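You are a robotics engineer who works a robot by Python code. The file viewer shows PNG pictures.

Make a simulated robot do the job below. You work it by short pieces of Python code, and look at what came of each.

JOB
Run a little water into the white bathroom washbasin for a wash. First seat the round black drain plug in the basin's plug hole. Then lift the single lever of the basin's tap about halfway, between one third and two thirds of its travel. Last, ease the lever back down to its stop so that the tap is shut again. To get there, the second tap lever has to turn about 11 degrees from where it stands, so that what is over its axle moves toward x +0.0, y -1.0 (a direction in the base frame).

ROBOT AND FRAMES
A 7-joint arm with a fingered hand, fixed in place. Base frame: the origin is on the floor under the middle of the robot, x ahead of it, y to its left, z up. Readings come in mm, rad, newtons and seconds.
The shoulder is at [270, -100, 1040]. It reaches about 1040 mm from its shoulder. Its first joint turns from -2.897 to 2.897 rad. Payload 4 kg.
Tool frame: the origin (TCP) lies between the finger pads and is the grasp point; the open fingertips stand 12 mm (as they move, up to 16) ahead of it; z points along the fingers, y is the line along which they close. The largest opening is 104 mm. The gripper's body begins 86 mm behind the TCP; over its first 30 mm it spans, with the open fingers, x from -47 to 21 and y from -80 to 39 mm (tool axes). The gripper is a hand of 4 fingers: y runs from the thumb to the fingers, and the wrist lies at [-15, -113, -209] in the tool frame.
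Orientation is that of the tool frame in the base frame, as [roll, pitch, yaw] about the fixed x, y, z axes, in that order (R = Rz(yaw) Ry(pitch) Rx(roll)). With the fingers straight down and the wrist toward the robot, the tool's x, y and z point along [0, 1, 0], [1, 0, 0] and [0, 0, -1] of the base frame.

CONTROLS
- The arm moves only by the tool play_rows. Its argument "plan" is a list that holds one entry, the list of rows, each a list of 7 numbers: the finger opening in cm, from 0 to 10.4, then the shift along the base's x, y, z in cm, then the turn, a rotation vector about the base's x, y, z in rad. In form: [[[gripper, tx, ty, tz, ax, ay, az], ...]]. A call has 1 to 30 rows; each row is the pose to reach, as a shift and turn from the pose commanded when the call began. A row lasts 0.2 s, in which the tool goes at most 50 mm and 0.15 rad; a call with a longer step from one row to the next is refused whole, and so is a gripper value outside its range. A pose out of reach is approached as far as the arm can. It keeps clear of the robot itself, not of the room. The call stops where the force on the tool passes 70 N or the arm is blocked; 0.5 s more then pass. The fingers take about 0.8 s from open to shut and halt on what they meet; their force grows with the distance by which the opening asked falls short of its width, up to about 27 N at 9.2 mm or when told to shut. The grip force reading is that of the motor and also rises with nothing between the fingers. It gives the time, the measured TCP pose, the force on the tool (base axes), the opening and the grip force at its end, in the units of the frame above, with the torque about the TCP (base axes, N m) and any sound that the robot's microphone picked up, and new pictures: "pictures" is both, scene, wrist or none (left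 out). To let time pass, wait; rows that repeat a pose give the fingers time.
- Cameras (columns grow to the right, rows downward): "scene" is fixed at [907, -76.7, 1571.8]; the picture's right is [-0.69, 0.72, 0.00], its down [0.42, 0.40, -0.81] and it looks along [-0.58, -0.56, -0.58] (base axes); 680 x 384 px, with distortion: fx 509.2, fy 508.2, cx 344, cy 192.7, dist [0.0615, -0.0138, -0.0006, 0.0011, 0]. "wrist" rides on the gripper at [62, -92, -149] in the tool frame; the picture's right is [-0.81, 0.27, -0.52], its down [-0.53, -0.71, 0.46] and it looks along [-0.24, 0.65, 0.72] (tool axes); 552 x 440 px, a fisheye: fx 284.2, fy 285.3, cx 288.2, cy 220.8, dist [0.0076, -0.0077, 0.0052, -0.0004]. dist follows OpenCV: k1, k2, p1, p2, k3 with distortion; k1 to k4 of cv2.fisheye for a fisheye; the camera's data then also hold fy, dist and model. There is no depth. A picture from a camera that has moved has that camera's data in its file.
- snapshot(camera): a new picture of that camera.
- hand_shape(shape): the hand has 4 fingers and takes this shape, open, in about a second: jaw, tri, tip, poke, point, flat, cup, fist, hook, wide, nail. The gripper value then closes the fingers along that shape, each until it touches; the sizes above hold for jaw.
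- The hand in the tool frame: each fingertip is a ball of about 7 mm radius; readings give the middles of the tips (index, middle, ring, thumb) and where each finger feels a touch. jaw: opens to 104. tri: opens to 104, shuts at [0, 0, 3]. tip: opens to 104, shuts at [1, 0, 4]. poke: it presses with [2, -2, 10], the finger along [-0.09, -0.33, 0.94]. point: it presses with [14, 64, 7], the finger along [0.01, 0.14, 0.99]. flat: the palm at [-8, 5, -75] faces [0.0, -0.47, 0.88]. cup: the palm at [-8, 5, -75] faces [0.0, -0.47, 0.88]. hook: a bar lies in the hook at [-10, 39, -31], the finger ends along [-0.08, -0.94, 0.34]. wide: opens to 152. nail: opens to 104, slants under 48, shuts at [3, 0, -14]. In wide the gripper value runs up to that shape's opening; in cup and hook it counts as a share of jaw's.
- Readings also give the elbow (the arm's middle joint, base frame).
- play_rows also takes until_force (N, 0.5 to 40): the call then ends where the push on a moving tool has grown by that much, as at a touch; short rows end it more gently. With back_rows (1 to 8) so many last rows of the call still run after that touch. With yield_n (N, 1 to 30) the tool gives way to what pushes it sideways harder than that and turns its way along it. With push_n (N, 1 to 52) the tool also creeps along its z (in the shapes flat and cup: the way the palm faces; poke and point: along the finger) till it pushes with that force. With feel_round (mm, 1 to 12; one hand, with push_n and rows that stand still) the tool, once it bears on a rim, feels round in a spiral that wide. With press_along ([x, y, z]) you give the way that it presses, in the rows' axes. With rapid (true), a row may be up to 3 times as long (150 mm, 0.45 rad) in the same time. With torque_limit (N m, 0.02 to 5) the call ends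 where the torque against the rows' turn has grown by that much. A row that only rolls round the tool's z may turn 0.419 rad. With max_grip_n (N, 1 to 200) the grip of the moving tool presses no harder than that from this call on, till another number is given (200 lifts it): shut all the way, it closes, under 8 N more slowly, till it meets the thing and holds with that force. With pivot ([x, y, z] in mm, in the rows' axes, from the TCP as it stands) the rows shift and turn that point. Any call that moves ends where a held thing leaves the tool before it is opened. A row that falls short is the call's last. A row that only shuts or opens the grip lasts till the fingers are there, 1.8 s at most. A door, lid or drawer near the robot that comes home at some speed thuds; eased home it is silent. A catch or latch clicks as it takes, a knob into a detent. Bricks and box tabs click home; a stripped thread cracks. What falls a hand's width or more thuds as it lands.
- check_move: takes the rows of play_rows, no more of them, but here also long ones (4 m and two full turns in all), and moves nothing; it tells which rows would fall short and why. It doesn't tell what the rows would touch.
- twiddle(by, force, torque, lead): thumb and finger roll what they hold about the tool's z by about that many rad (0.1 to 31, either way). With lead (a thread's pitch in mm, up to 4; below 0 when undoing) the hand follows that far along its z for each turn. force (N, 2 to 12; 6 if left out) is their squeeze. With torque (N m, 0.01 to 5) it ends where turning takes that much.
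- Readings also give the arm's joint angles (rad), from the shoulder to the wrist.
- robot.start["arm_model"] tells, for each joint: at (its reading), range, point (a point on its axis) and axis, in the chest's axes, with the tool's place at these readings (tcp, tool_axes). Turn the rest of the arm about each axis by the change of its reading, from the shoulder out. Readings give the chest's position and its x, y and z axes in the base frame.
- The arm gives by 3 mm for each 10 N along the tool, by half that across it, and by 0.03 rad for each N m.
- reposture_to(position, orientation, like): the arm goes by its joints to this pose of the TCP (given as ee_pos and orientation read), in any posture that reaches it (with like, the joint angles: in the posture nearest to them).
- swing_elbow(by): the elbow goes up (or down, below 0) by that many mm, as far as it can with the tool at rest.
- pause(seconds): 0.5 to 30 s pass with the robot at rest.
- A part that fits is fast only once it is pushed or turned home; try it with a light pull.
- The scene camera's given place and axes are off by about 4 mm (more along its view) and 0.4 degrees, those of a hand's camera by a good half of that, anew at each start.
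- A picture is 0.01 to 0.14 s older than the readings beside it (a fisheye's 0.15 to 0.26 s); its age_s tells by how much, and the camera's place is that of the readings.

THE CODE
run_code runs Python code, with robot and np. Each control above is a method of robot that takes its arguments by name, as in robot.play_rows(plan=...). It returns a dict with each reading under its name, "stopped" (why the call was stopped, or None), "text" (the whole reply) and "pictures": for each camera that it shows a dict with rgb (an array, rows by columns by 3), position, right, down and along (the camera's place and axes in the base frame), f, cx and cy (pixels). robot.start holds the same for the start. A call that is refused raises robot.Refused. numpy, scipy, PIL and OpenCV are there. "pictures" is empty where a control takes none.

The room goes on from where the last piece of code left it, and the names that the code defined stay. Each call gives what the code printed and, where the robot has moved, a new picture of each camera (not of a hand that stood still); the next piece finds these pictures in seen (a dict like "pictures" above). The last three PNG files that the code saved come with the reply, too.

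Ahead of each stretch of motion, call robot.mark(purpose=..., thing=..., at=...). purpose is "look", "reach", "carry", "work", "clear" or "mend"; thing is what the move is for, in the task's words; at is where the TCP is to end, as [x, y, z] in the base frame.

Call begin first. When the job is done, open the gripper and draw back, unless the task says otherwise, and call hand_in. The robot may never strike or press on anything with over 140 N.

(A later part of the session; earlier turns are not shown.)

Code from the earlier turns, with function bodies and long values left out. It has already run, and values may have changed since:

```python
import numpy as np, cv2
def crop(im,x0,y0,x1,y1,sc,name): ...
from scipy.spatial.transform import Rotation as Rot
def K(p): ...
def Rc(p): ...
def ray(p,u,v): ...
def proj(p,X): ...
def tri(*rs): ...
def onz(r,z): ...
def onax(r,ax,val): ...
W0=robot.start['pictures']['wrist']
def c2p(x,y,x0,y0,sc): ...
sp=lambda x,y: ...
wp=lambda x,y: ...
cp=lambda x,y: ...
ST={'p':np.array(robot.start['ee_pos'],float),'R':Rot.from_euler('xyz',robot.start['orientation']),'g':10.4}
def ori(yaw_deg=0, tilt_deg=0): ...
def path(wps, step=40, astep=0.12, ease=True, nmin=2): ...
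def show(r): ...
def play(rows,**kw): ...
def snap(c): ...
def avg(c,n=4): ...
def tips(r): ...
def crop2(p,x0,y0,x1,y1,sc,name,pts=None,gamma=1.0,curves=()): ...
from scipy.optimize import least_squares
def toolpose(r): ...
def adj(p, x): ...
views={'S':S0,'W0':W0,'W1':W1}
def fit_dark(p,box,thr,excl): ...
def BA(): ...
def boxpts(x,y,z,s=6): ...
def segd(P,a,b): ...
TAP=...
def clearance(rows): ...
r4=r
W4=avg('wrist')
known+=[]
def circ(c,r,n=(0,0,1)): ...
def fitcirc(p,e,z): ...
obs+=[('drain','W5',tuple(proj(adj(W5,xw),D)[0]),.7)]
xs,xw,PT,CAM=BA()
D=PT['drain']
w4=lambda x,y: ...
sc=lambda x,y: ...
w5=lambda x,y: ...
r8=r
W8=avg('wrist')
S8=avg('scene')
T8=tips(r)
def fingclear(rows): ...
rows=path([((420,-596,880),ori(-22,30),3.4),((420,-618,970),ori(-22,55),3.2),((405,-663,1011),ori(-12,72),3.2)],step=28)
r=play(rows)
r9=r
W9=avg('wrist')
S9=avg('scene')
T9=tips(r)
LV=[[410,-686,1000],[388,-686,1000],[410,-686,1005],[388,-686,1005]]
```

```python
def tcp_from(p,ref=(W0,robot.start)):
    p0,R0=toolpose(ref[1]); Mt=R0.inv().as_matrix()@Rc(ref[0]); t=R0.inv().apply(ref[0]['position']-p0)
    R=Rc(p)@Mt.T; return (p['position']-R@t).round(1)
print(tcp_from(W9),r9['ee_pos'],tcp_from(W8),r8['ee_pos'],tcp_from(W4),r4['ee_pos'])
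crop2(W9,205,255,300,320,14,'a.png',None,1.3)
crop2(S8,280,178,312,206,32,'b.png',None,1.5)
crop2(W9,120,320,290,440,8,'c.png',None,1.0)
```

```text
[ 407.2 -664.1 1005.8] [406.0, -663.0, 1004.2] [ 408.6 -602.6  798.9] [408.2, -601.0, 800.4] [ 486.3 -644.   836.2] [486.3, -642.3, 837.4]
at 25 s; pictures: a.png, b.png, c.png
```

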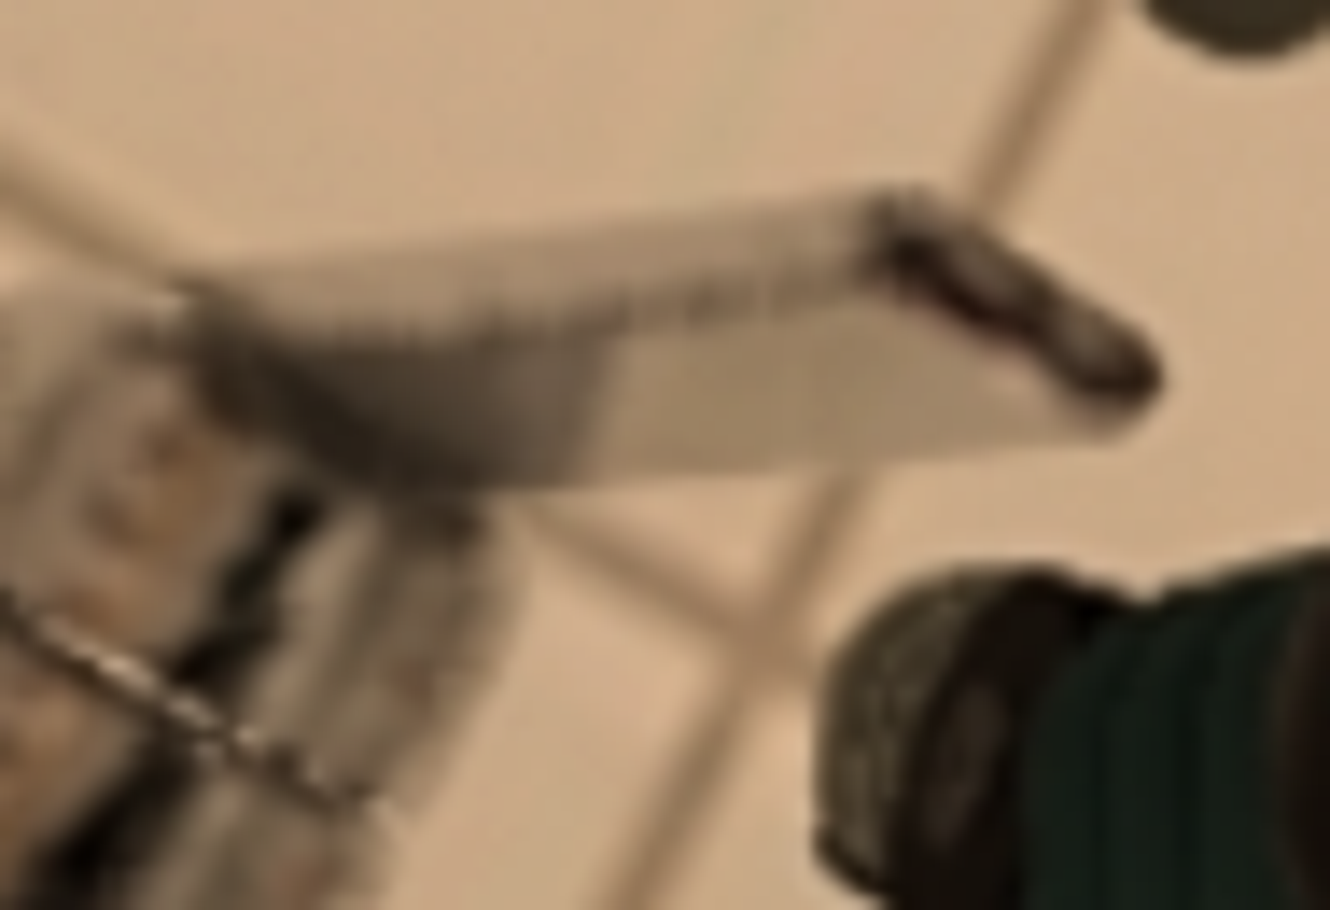

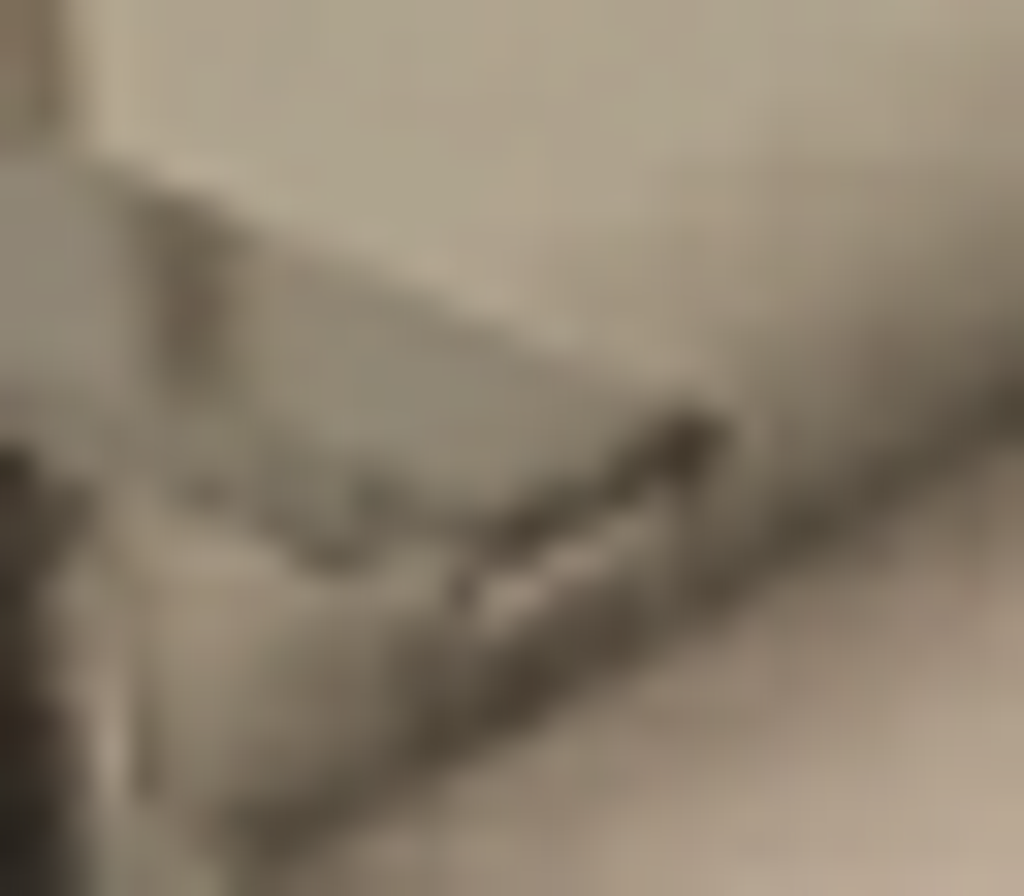

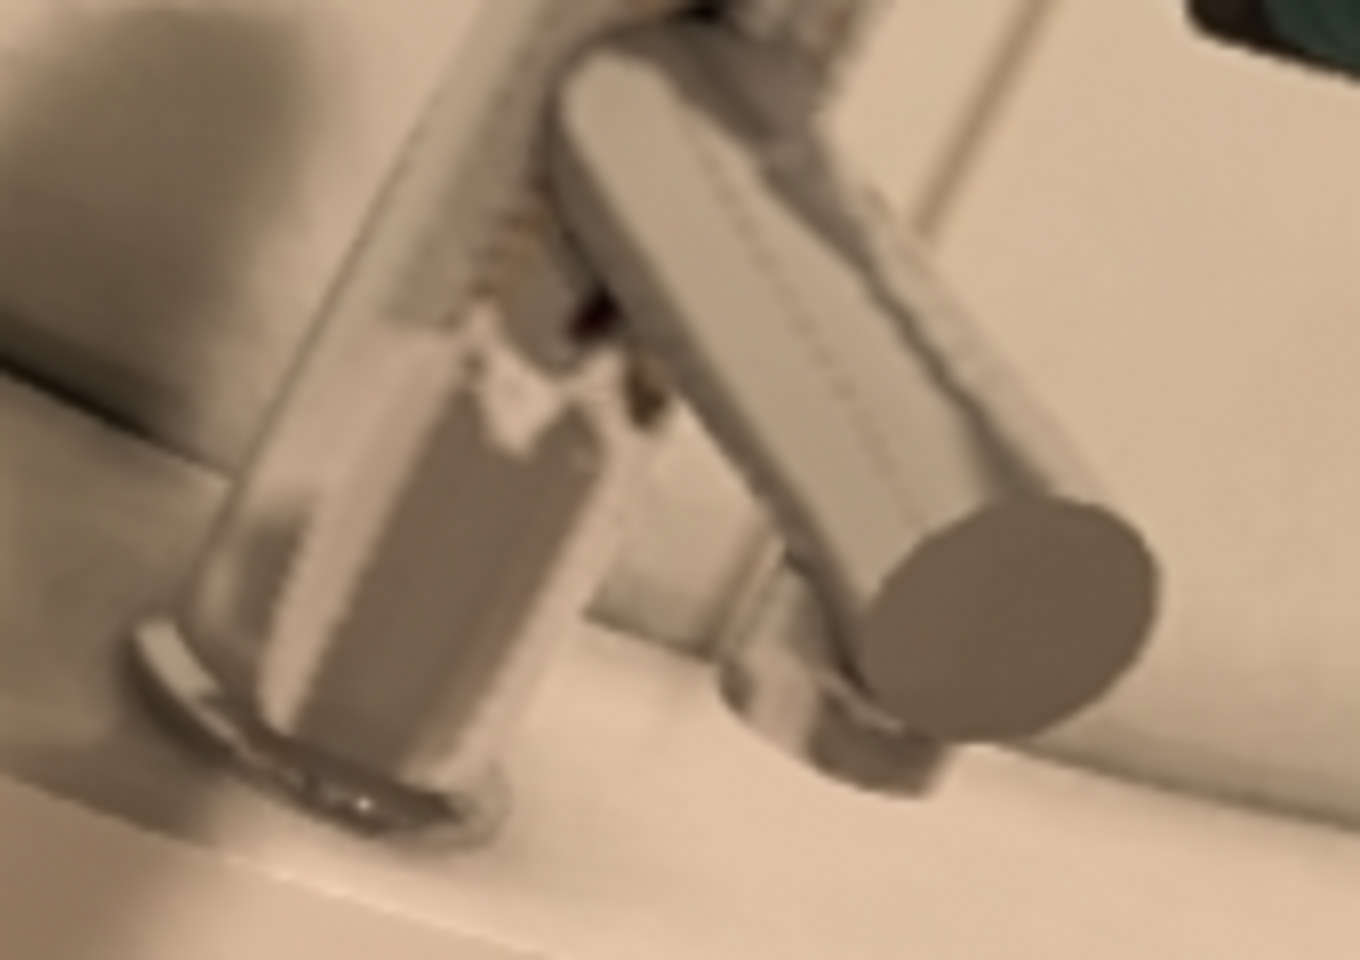

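```python
views['W8']=W8;views['W9']=W9
c9=lambda x,y:c2p(x,y,205,255,14); c8=lambda x,y:c2p(x,y,370,0,8); cS=lambda x,y:c2p(x,y,280,178,32); c4=lambda x,y:c2p(x,y,490,115,16)
obs+=[('tile','W9',c9(765,650),.7),('tile','W8',c8(567,318),.7),('spout','W9',c2p(1010,620,120,320,8),.7),('spout','W8',c8(343,820),.7),
('tipN','W9',c9(880,235),.8),('tipN','S',cS(470,570),.6),('tipN','W4',c4(905,520),1.),
('tipF','W9',c9(1145,390),.8),('tipF','S',cS(715,450),.6),('tipF','W8',c8(885,112),1.),('tipF','W4',c4(1005,775),2.),
('base','W9',c2p(320,730,120,320,8),1.5),('base','W5',c2p(340,415,310,0,6),1.5),('base','S',c2p(320,835,250,170,12),1.),
('seam','W9',c2p(140,625,190,200,6),1.),('seam','W4',c2p(627,406,390,70,8),1.),('seam','W8',c8(225,165),1.5),('seam','S',c2p(262,305,250,170,12),1.)]
known+=[(T9[3],'S',c2p(625,688,250,150,11),1.)]
def BA():
    names=sorted({o[0] for o in obs}); wv=[k for k in views if k[0]=='W']; n0=12+6*len(wv)
    X0=[tri(*[ray(views[v],*uv) for n,v,uv,s in obs if n==nm])[0] for nm in names]
    def cams(x): return {k:adj(p,x[:6] if k[0]=='S' else x[6:12]+x[12+6*wv.index(k):18+6*wv.index(k)]) for k,p in views.items()}
    sg=np.r_[[3,3,5],[np.radians(.3)]*3,[2]*3,[np.radians(.2)]*3,np.tile([1,1,1,.003,.003,.003],len(wv))]
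    def res(x):
        C=cams(x); X=dict(zip(names,x[n0:].reshape(-1,3))); e=[]
        for n,v,uv,s in obs: e+=list((proj(C[v],X[n])[0]-uv)/s)
        for P,v,uv,s in known: e+=list((proj(C[v],P)[0]-uv)/s)
        e+=list((X['disc'][:2]-X['knob'][:2])/.7)
        e+=list(x[:n0]/sg)
        return np.array(e)
    o=least_squares(res,np.r_[np.zeros(n0),np.ravel(X0)],x_scale=np.r_[sg,np.ones(3*len(names))])
    cov=np.linalg.inv(o.jac.T@o.jac); sd=np.sqrt(np.diag(cov))
    print('cost',o.cost,'scene',o.x[:3].round(1),np.degrees(o.x[3:6]).round(2),'wrist',o.x[6:9].round(1),np.degrees(o.x[9:12]).round(2))
    for i,n in enumerate(names): print(n,o.x[n0+3*i:n0+3+3*i].round(1),sd[n0+3*i:n0+3+3*i].round(1),'raw',X0[i])
    print([(ob[0],ob[1],e) for ob,e in zip(obs,o.fun[:2*len(obs)].reshape(-1,2).round(1).tolist()) if max(map(abs,e))>1.5])
    return o.x[:6],o.x[6:12],dict(zip(names,o.x[n0:].reshape(-1,3))),cams(o.x)
xs,xw,PT,CAM=BA()
xn=PT['tipN'][0]
print('top',[onax(ray(CAM['W9'],*c9(*q)),0,xn).tolist() for q in[(200,268),(550,228),(870,190)]])
print('bot',[onax(ray(CAM['W9'],*c9(*q)),0,xn).tolist() for q in[(350,350),(620,325),(850,290)]])
print('W9 tcp',tcp_from(CAM['W9'],(adj(W0,xw),robot.start)))
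```

```text
cost 55.211468353993325 scene [ 0.9  0.7 -1.9] [ 0.18 -0.03  0.42] wrist [ 0.3  0.3 -1.6] [-0.02 -0.21  0.08]
base [ 398.2 -774.   840.4] [2.1 4.2 2.3] raw [ 398.8 -771.   840.4]
disc [ 480.5 -779.3  843.2] [1.3 1.7 2.5] raw [ 482.3 -777.   847. ]
drain [ 399.1 -607.1  700.6] [1.5 1.4 2.7] raw [ 399.1 -608.2  701.8]
knob [ 480.1 -779.3  862.4] [1.3 1.8 2.5] raw [ 481.1 -778.3  863. ]
over [ 398.2 -734.9  794.8] [1.2 1.3 1.6] raw [ 399.6 -734.5  795.9]
seam [ 401.8 -767.4  965.8] [1.8 2.7 1.3] raw [ 403.9 -763.6  966.2]
spout [ 400.1 -652.9  923. ] [1.3 1.5 1. ] raw [ 398.7 -653.6  922.6]
tile [ 310.8 -852.9 1003.8] [1.7 2.  1.3] raw [ 312.1 -850.5 1003.1]
tipF [ 389.3 -687.3 1005.8] [1.4 1.6 1.1] raw [ 390.9 -685.9 1004.7]
tipN [ 407.1 -688.2 1004.7] [1.4 1.6 1.1] raw [ 409.  -686.2 1004.8]
[('spout', 'W1', [-2.0, -0.1]), ('tile', 'W4', [-4.9, 4.1]), ('tile', 'W9', [0.6, -2.0]), ('tipN', 'W4', [1.0, -1.9]), ('tipF', 'W4', [2.1, -0.8]), ('seam', 'W4', [1.6, -0.6]), ('seam', 'W8', [-1.7, 0.2])]
top [[407.1, -778.8, 996.2], [407.1, -727.2, 1003.3], [407.1, -692.3, 1008.0]]
bot [[407.1, -746.1, 992.9], [407.1, -712.0, 998.0], [407.1, -689.1, 1002.2]]
W9 tcp [ 407.5 -664.6 1005.7]
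at 25 s; pictures: none, as the robot has not moved
```

```python
obs=[o for o in obs if not(o[0]=='tile' and o[1]=='W4')]
xs,xw,PT,CAM=BA()
tipc=(PT['tipN']+PT['tipF'])/2
Rg=ori(-10,75)
G=tipc+12.5*np.array([0,-np.cos(.14),-np.sin(.14)]); tgt=G-Rg.apply([0.5,0,3.5]); print(tipc,G,tgt)
ST['p']=np.array([406.6,-663.7,1005.0]); ST['g']=3.2
rows=path([(tgt,Rg,2.6)],step=14)
print(len(rows),clearance(rows),fingclear(rows)); print(robot.check_move(plan=[rows])['text'])
robot.mark(purpose='reach',thing="single lever of the basin's tap",at=[round(float(v)) for v in tgt])
r=play(rows); r10=r
W10=avg('wrist');S10=avg('scene');T10=tips(r);print(T10.round(1),tcp_from(W10))
crop2(adj(W10,xw),200,210,340,340,7,'a.png',[PT['tipN'],PT['tipF'],G,T10[0],T10[3]],0.8)
crop2(adj(S10,xs),250,160,330,240,12,'b.png',[T10[0],T10[3],G],0.9)
```

```text
cost 13.227566924960708 scene [ 0.4 -0.4  1.2] [ 0.11 -0.02  0.39] wrist [ 0.  -0.2 -1.5] [-0.08 -0.12  0.1 ]
base [ 397.7 -774.9  839.4] [2.1 4.2 2.3] raw [ 398.8 -771.   840.4]
disc [ 479.9 -780.1  842.3] [1.3 1.7 2.5] raw [ 482.3 -777.   847. ]
drain [ 397.9 -608.5  699.2] [1.5 1.4 2.7] raw [ 399.1 -608.2  701.8]
knob [ 479.5 -780.2  861.5] [1.3 1.8 2.5] raw [ 481.1 -778.3  863. ]
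over [ 397.6 -735.3  794.2] [1.2 1.3 1.6] raw [ 399.6 -734.5  795.9]
seam [ 401.5 -768.6  966.6] [1.8 2.8 1.3] raw [ 403.9 -763.6  966.2]
spout [ 399.5 -654.1  922.4] [1.3 1.5 1. ] raw [ 398.7 -653.6  922.6]
tile [ 309.6 -854.3 1001.2] [1.7 2.1 1.3] raw [ 311.5 -851.2 1000.5]
tipF [ 389.2 -687.7 1005.9] [1.4 1.6 1.1] raw [ 390.9 -685.9 1004.7]
tipN [ 407.4 -688.1 1005.5] [1.4 1.6 1.1] raw [ 409.  -686.2 1004.8]
[('spout', 'W1', [-2.0, -0.5])]
[ 398.33428054 -687.9289366  1005.69632654] [ 398.33428054 -700.30663655 1003.9520376 ] [ 398.42893607 -696.89043311 1004.85790426]
4 [39, 29, 18, 12] [31, 29, 27, 25]
every row is in reach
fingertips at the last pose, as now bent (base frame): [[397.0, -706.0, 1029.0], [398.0, -649.0, 1015.0], [383.0, -638.0, 1014.0], [399.0, -693.0, 983.0]]
time_s: 26.7
ee_pos: [397.7, -695.9, 1005.6]
orientation: [1.841, 0.001, -0.176]
force: [0.4, 0.7, -0.1]
torque: [-0.03, 0.0, 0.0]
width: 28.3
gripper_force: 0.1
shape: tip
fingertips: [[0.6, 19.5, 4.1], [-7.5, -3.5, -47.6], [-24.6, -7.4, -54.3], [-0.3, -20.7, 3.1]]
joint angles: [0.101, 1.848, -1.484, 2.297, 0.723, -0.677, 1.281]
elbow: [670.7, -179.7, 921.4]
joints allow a turn about the tool's z of: [4.887, -6.283]
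chest position: [271.4, -0.6, 1038.0]
chest axes: [[1.0, 0.0001, -0.0017], [-0.0001, 1.0, 0.0016], [0.0017, -0.0016, 1.0]]
cmd [ 398.4 -696.9 1004.9]
[[ 396.7 -705.  1023.3]
 [ 398.5 -648.5 1014.9]
 [ 383.  -638.1 1013. ]
 [ 397.8 -693.3  984.8]] [ 396.8 -697.9 1007.5]
at 27 s; pictures: scene, wrist, a.png, b.png
```

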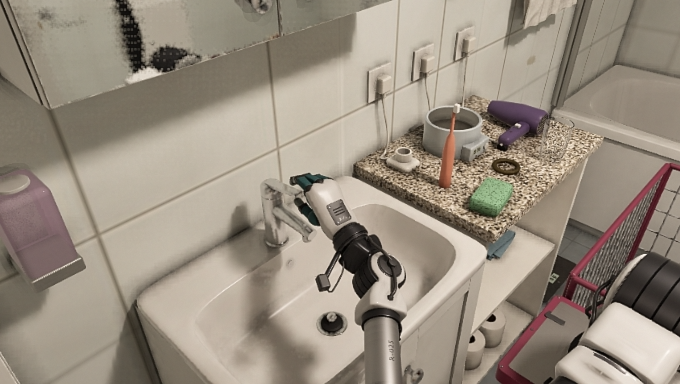

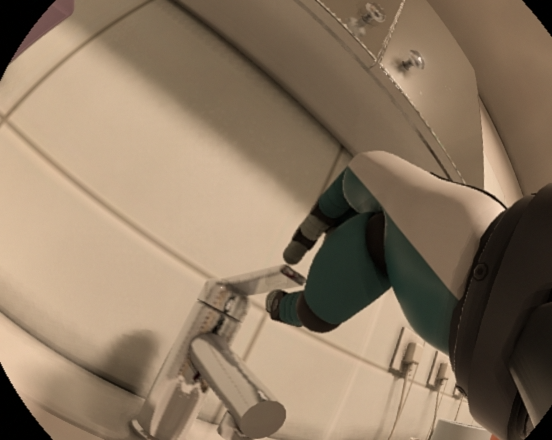

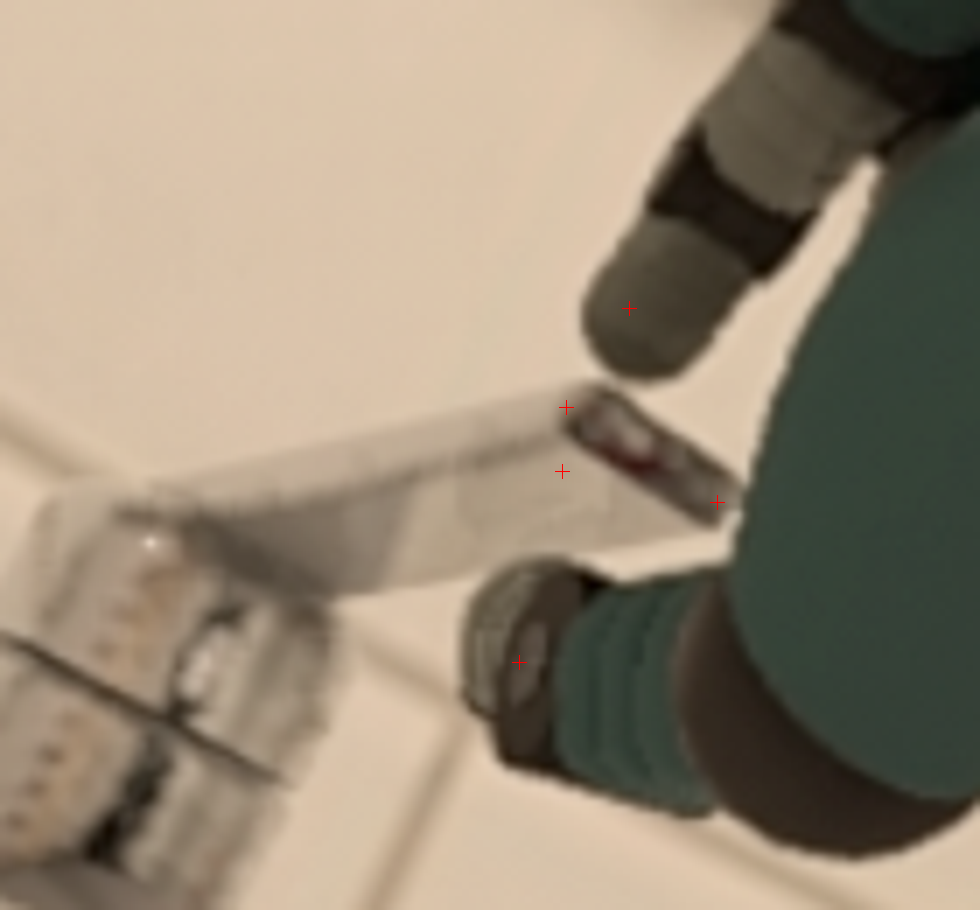

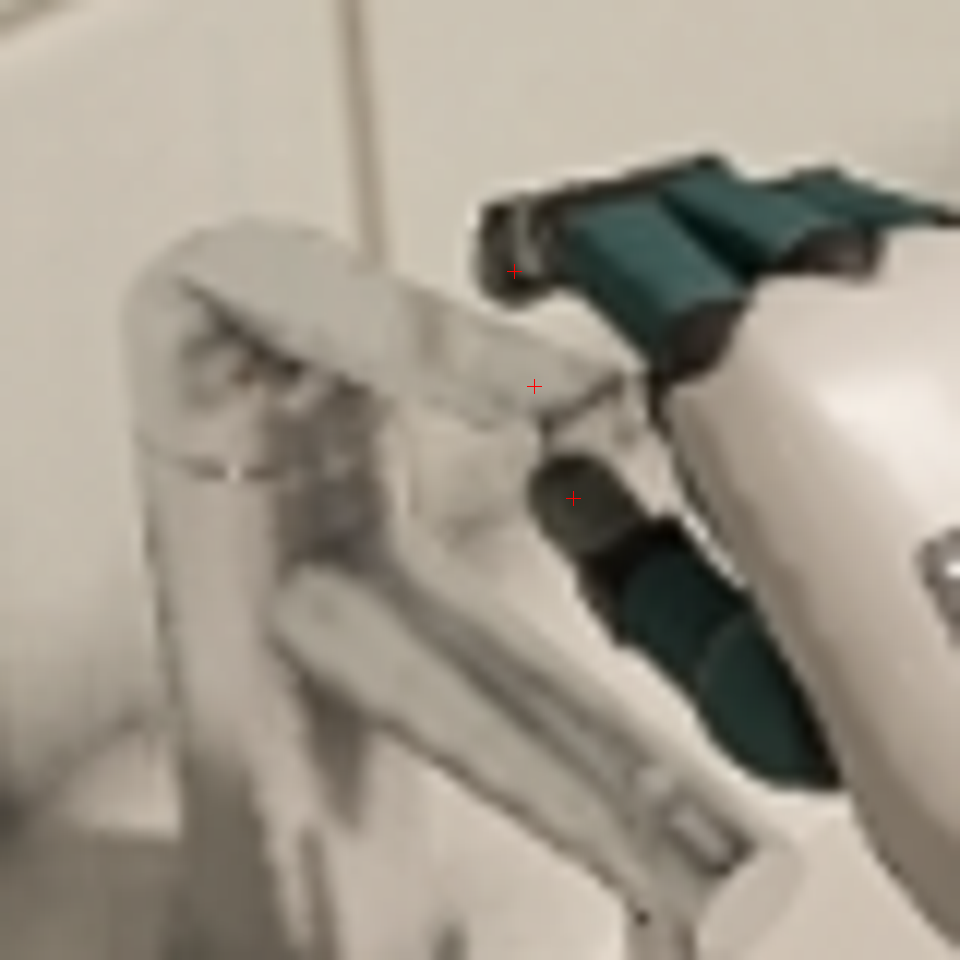

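```python
r=play([[0,0,0,0,0,0,0]],max_grip_n=10); r11=r
W11=avg('wrist');S11=avg('scene');T11=tips(r);print(T11.round(1),tcp_from(W11))
crop2(adj(W11,xw),180,210,340,340,7,'a.png',None,0.8)
crop2(adj(S11,xs),250,160,330,240,12,'b.png',None,0.9)
```

```text
time_s: 28.8
ee_pos: [397.7, -695.9, 1005.6]
orientation: [1.841, 0.0, -0.176]
force: [0.3, -0.5, -0.9]
mean force: [0.08, -0.03, 0.2]
torque: [-0.05, 0.01, -0.02]
width: 4.3
gripper_force: 10.5
shape: tip
fingertips: [[1.5, 7.1, 3.6], [-7.8, -4.6, -53.3], [-24.4, -6.8, -62.0], [0.7, -10.1, 2.7]]
touch: [[0.9, 1.9, 4.0], -, -, [0.6, -4.8, 2.0]]
joint angles: [0.101, 1.85, -1.484, 2.297, 0.724, -0.677, 1.283]
elbow: [670.7, -179.7, 921.4]
joints allow a turn about the tool's z of: [4.887, -6.283]
chest position: [271.4, -0.7, 1038.0]
chest axes: [[1.0, 0.0, -0.0017], [0.0, 1.0, 0.0016], [0.0017, -0.0016, 1.0]]
cmd [ 398.4 -696.9 1004.9]
[[ 398.2 -701.4 1011.5]
 [ 399.2 -642.8 1015.4]
 [ 384.5 -631.  1015.6]
 [ 398.4 -695.9  995.1]] [ 396.9 -698.  1007.5]
at 29 s; pictures: scene, wrist, a.png, b.png
```

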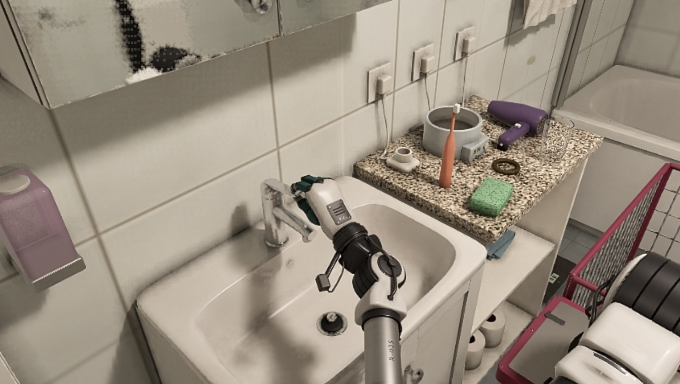

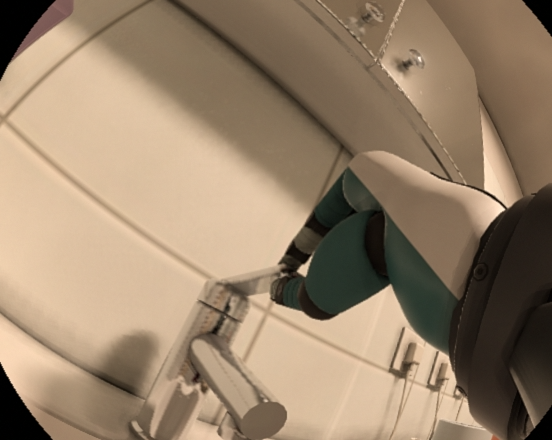

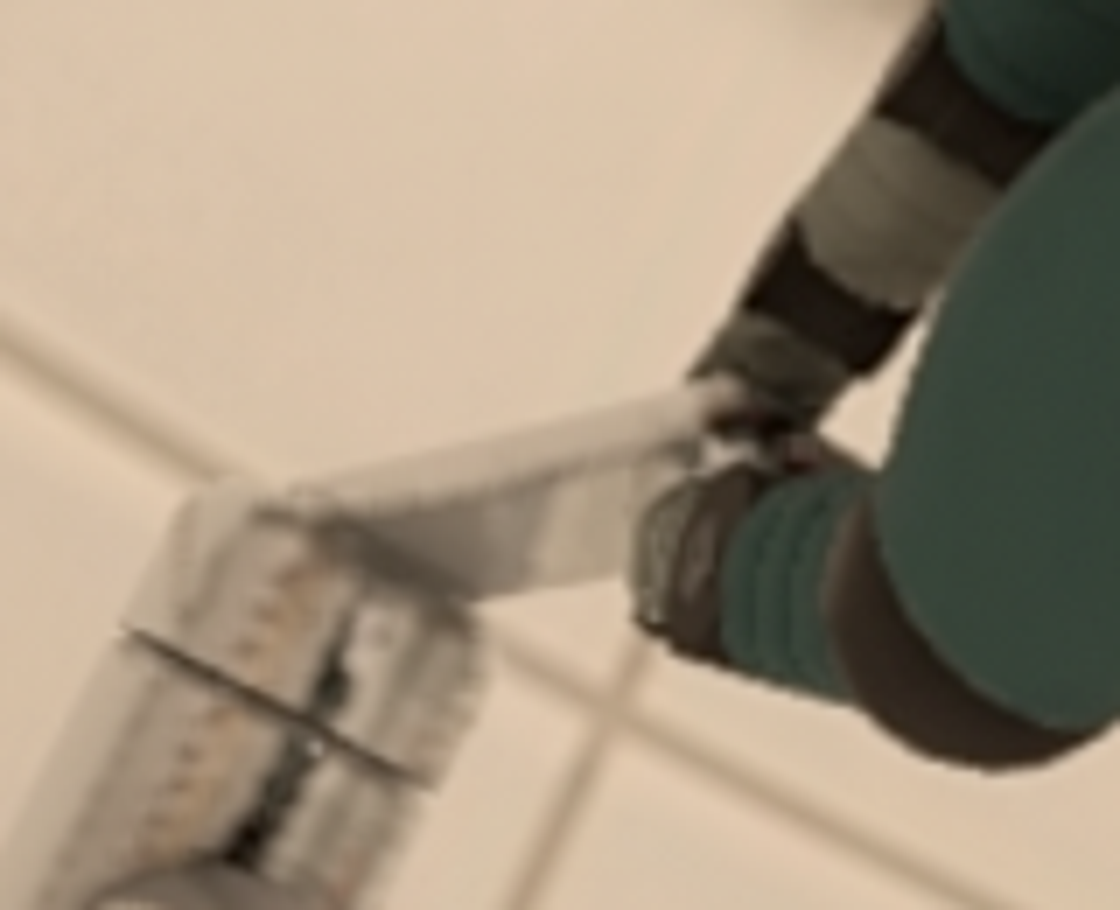

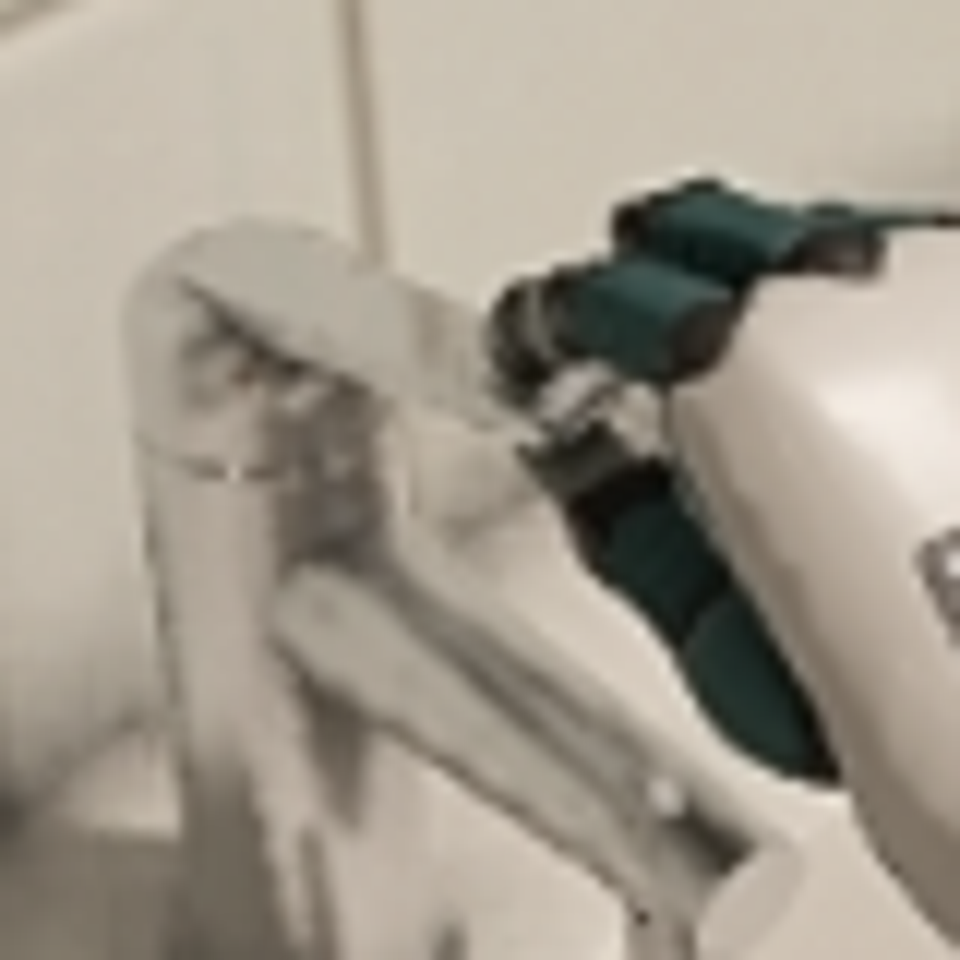

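```python
AX=np.array([398.4,-773,970.]); P0=ST['p'].copy(); R0g=ST['R']
def arc_rows(a_from,a_to,n,g=0.0):
    pos=lambda a: AX+Rot.from_euler('x',a,degrees=True).apply(P0-AX)
    rows=[]
    for u in np.arange(1,n+1)/n:
        s_=0.5*u+0.5*(3*u*u-2*u**3); a=a_from+(a_to-a_from)*s_
        rows.append([g]+list(map(float,(pos(a)-pos(a_from))/10))+[float(np.radians(a-a_from)),0,0])
    return rows
rows=arc_rows(0,11.5,7); print(np.round(rows[-1],3), robot.check_move(plan=[rows])['text'])
robot.mark(purpose='work',thing="single lever of the basin's tap",at=[round(float(v)) for v in P0+np.array(rows[-1][1:4])*10])
r=play(rows,until_force=22); r12=r
W12=avg('wrist',2);S12=avg('scene',2);T12=tips(r);print(T12.round(1),tcp_from(W12))
crop2(adj(W12,xw),170,190,340,340,7,'a.png',None,0.8)
crop2(adj(S12,xs),250,160,330,240,12,'b.png',None,0.9)
crop2(adj(S12,xs),250,200,390,350,7,'c.png',None,1.2)
```

```text
[ 0.     0.    -0.848  1.447  0.201  0.     0.   ] every row is in reach
fingertips at the last pose, as now bent (base frame): [[399.0, -711.0, 1026.0], [400.0, -655.0, 1042.0], [385.0, -643.0, 1044.0], [399.0, -702.0, 1010.0]]
time_s: 30.6
ee_pos: [398.1, -703.8, 1021.9]
orientation: [2.039, 0.038, -0.175]
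force: [0.4, 0.9, -0.8]
torque: [0.0, -0.01, 0.02]
width: 3.9
gripper_force: 9.7
shape: tip
fingertips: [[0.5, 6.2, 3.8], [-8.1, -2.8, -58.4], [-24.6, -4.5, -65.9], [0.7, -10.1, 2.7]]
touch: [[0.1, 2.5, 4.5], -, -, [0.2, -4.9, 2.2]]
joint angles: [0.129, 1.583, -1.513, 2.314, 0.36, -0.735, 1.279]
elbow: [683.9, -194.4, 1033.6]
joints allow a turn about the tool's z of: [5.236, -5.585]
chest position: [271.4, -0.6, 1038.1]
chest axes: [[1.0, 0.0, -0.0017], [0.0, 1.0, 0.0016], [0.0017, -0.0016, 1.0]]
cmd [ 398.1 -703.8 1021.9]
[[ 397.7 -710.  1025.7]
 [ 400.3 -650.  1046. ]
 [ 385.4 -639.8 1048.5]
 [ 398.8 -701.7 1011.6]] [ 398.1 -705.9 1023.1]
at 33 s; pictures: scene, wrist, a.png, b.png, c.png
```

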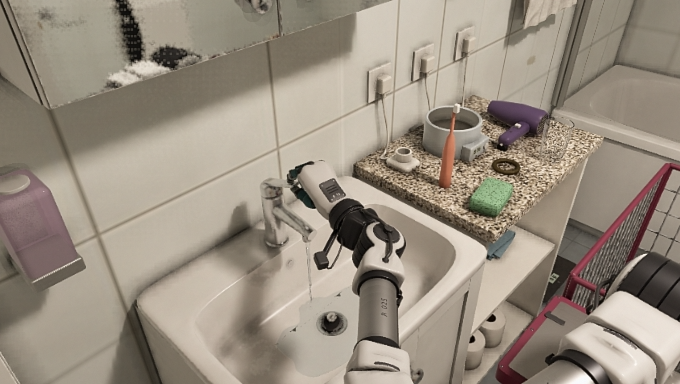

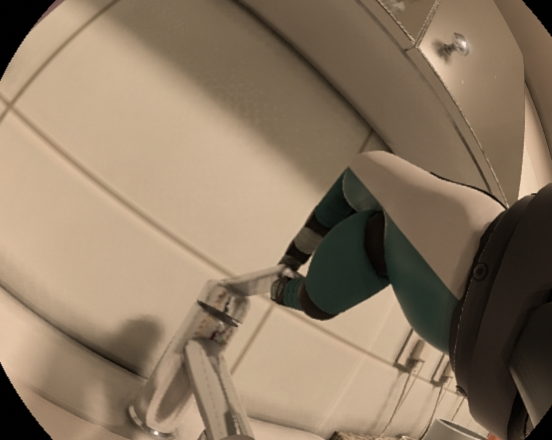

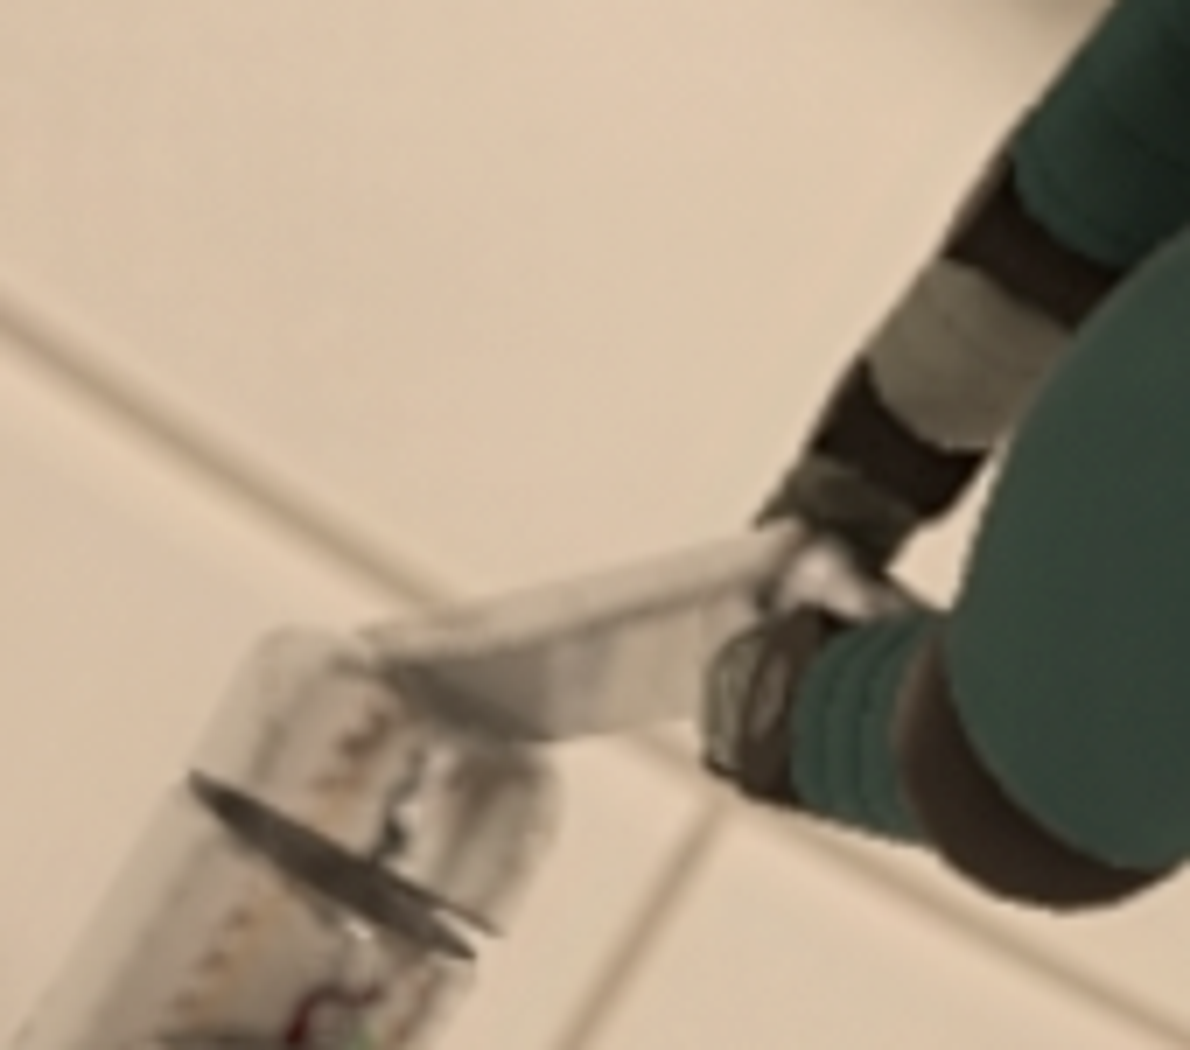

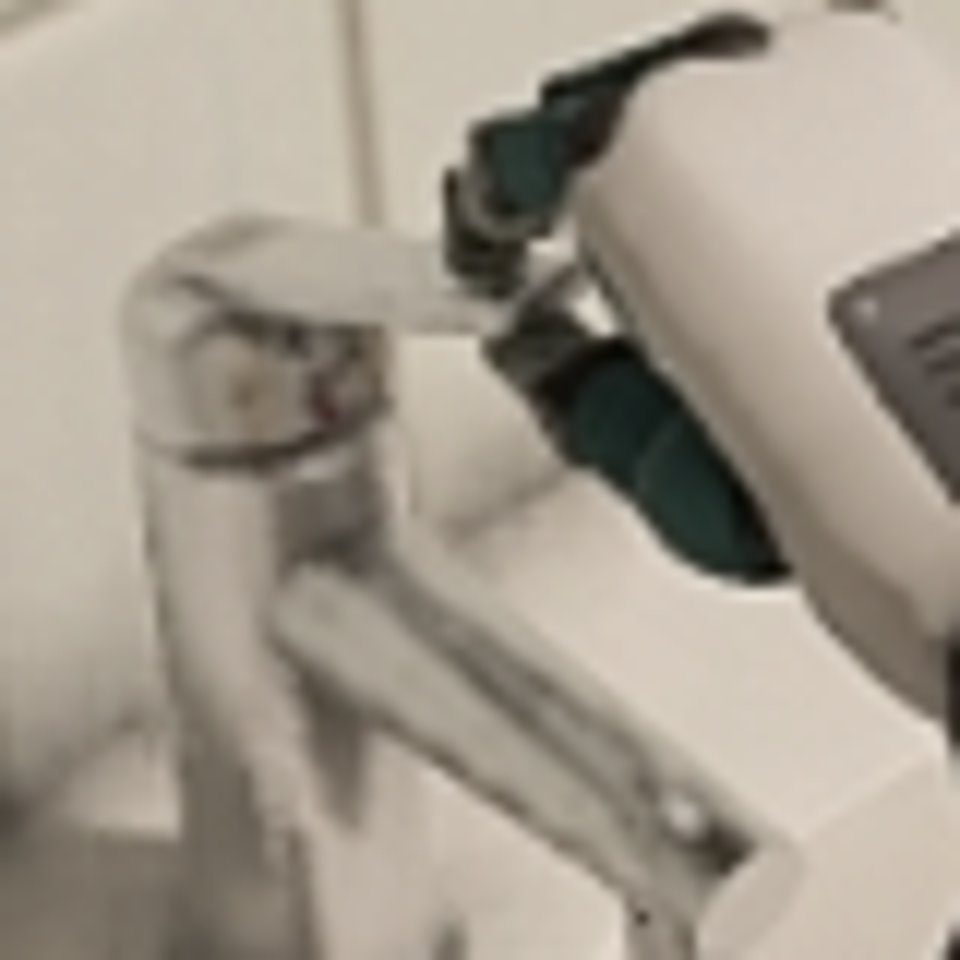

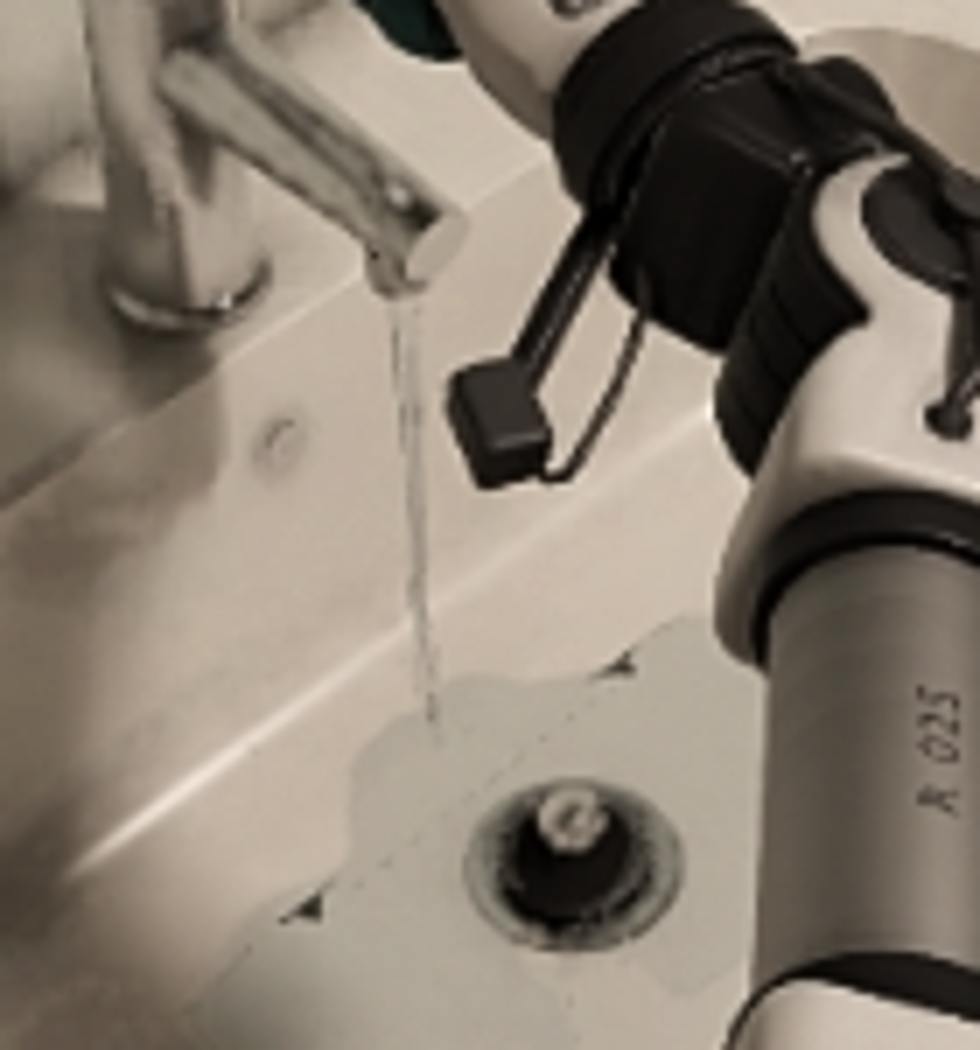

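```python
def slope(p,pts,org):
    Q=np.array([onax(ray(adj(p,xw),*c2p(*q,*org,7)),0,408) for q in pts]); d=Q[1]-Q[0]; return np.degrees(np.arctan2(d[2],d[1]))
a0=slope(W11,[(330,478),(680,387)],(180,210)); a1=slope(W12,[(420,610),(750,530)],(170,190))
hand=np.degrees((Rot.from_euler('xyz',r12['orientation'])*Rot.from_euler('xyz',r11['orientation']).inv()).as_rotvec())
print('lever slope',a0,a1,'change',a1-a0,'hand turn',hand.round(1))
if 8.5<a1-a0<13.5:
    pos=lambda a: AX+Rot.from_euler('x',a,degrees=True).apply(P0-AX)
    angs=[10.5,8.8,6.8,4.8,3.2,2.0,1.0,0.2,-0.5,-1.2,-1.9,-2.6,-3.2]
    rows=[[0.0]+list(map(float,(pos(a)-pos(11.5))/10))+[float(np.radians(a-11.5)),0,0] for a in angs]
    robot.mark(purpose='work',thing="single lever of the basin's tap",at=[398,-697,1004])
    r=play(rows,until_force=7); r13=r
    W13=avg('wrist',2);S13=avg('scene',2);T13=tips(r);print(T13.round(1),tcp_from(W13))
    crop2(adj(W13,xw),180,210,340,340,7,'a.png',None,0.8)
    crop2(adj(S13,xs),250,160,330,240,12,'b.png',None,0.9)
    crop2(adj(S13,xs),250,200,390,350,7,'c.png',None,1.2)
```

```text
lever slope 8.951934748871711 19.802066365072974 change 10.850131616201264 hand turn [11.5  0.2 -0.2]
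time_s: 37.0
ee_pos: [398.8, -694.9, 1004.0]
orientation: [1.788, -0.007, -0.172]
force: [-1.3, -2.3, 4.6]
torque: [-0.05, 0.0, 0.0]
width: 3.4
gripper_force: 9.6
shape: tip
fingertips: [[1.5, 7.9, 5.4], [-8.1, -2.8, -58.4], [-25.2, -3.7, -65.6], [0.0, -8.3, 1.9]]
touch: [[0.9, 5.5, 5.2], -, -, [-0.1, -3.7, 1.9]]
joint angles: [0.112, 1.787, -1.408, 2.281, 0.897, -0.759, 1.108]
elbow: [677.4, -182.5, 944.5]
joints allow a turn about the tool's z of: [5.061, -6.283]
chest position: [271.3, -0.6, 1038.1]
chest axes: [[1.0, 0.0, -0.0017], [0.0, 1.0, 0.0015], [0.0017, -0.0015, 1.0]]
cmd [ 398.8 -694.9 1004. ]
[[ 399.  -702.  1010.6]
 [ 400.6 -636.7 1013.8]
 [ 385.  -626.7 1014.3]
 [ 398.8 -695.   995.5]] [ 398.6 -696.7 1006.3]
at 37 s; pictures: scene, wrist, a.png, b.png, c.png
```

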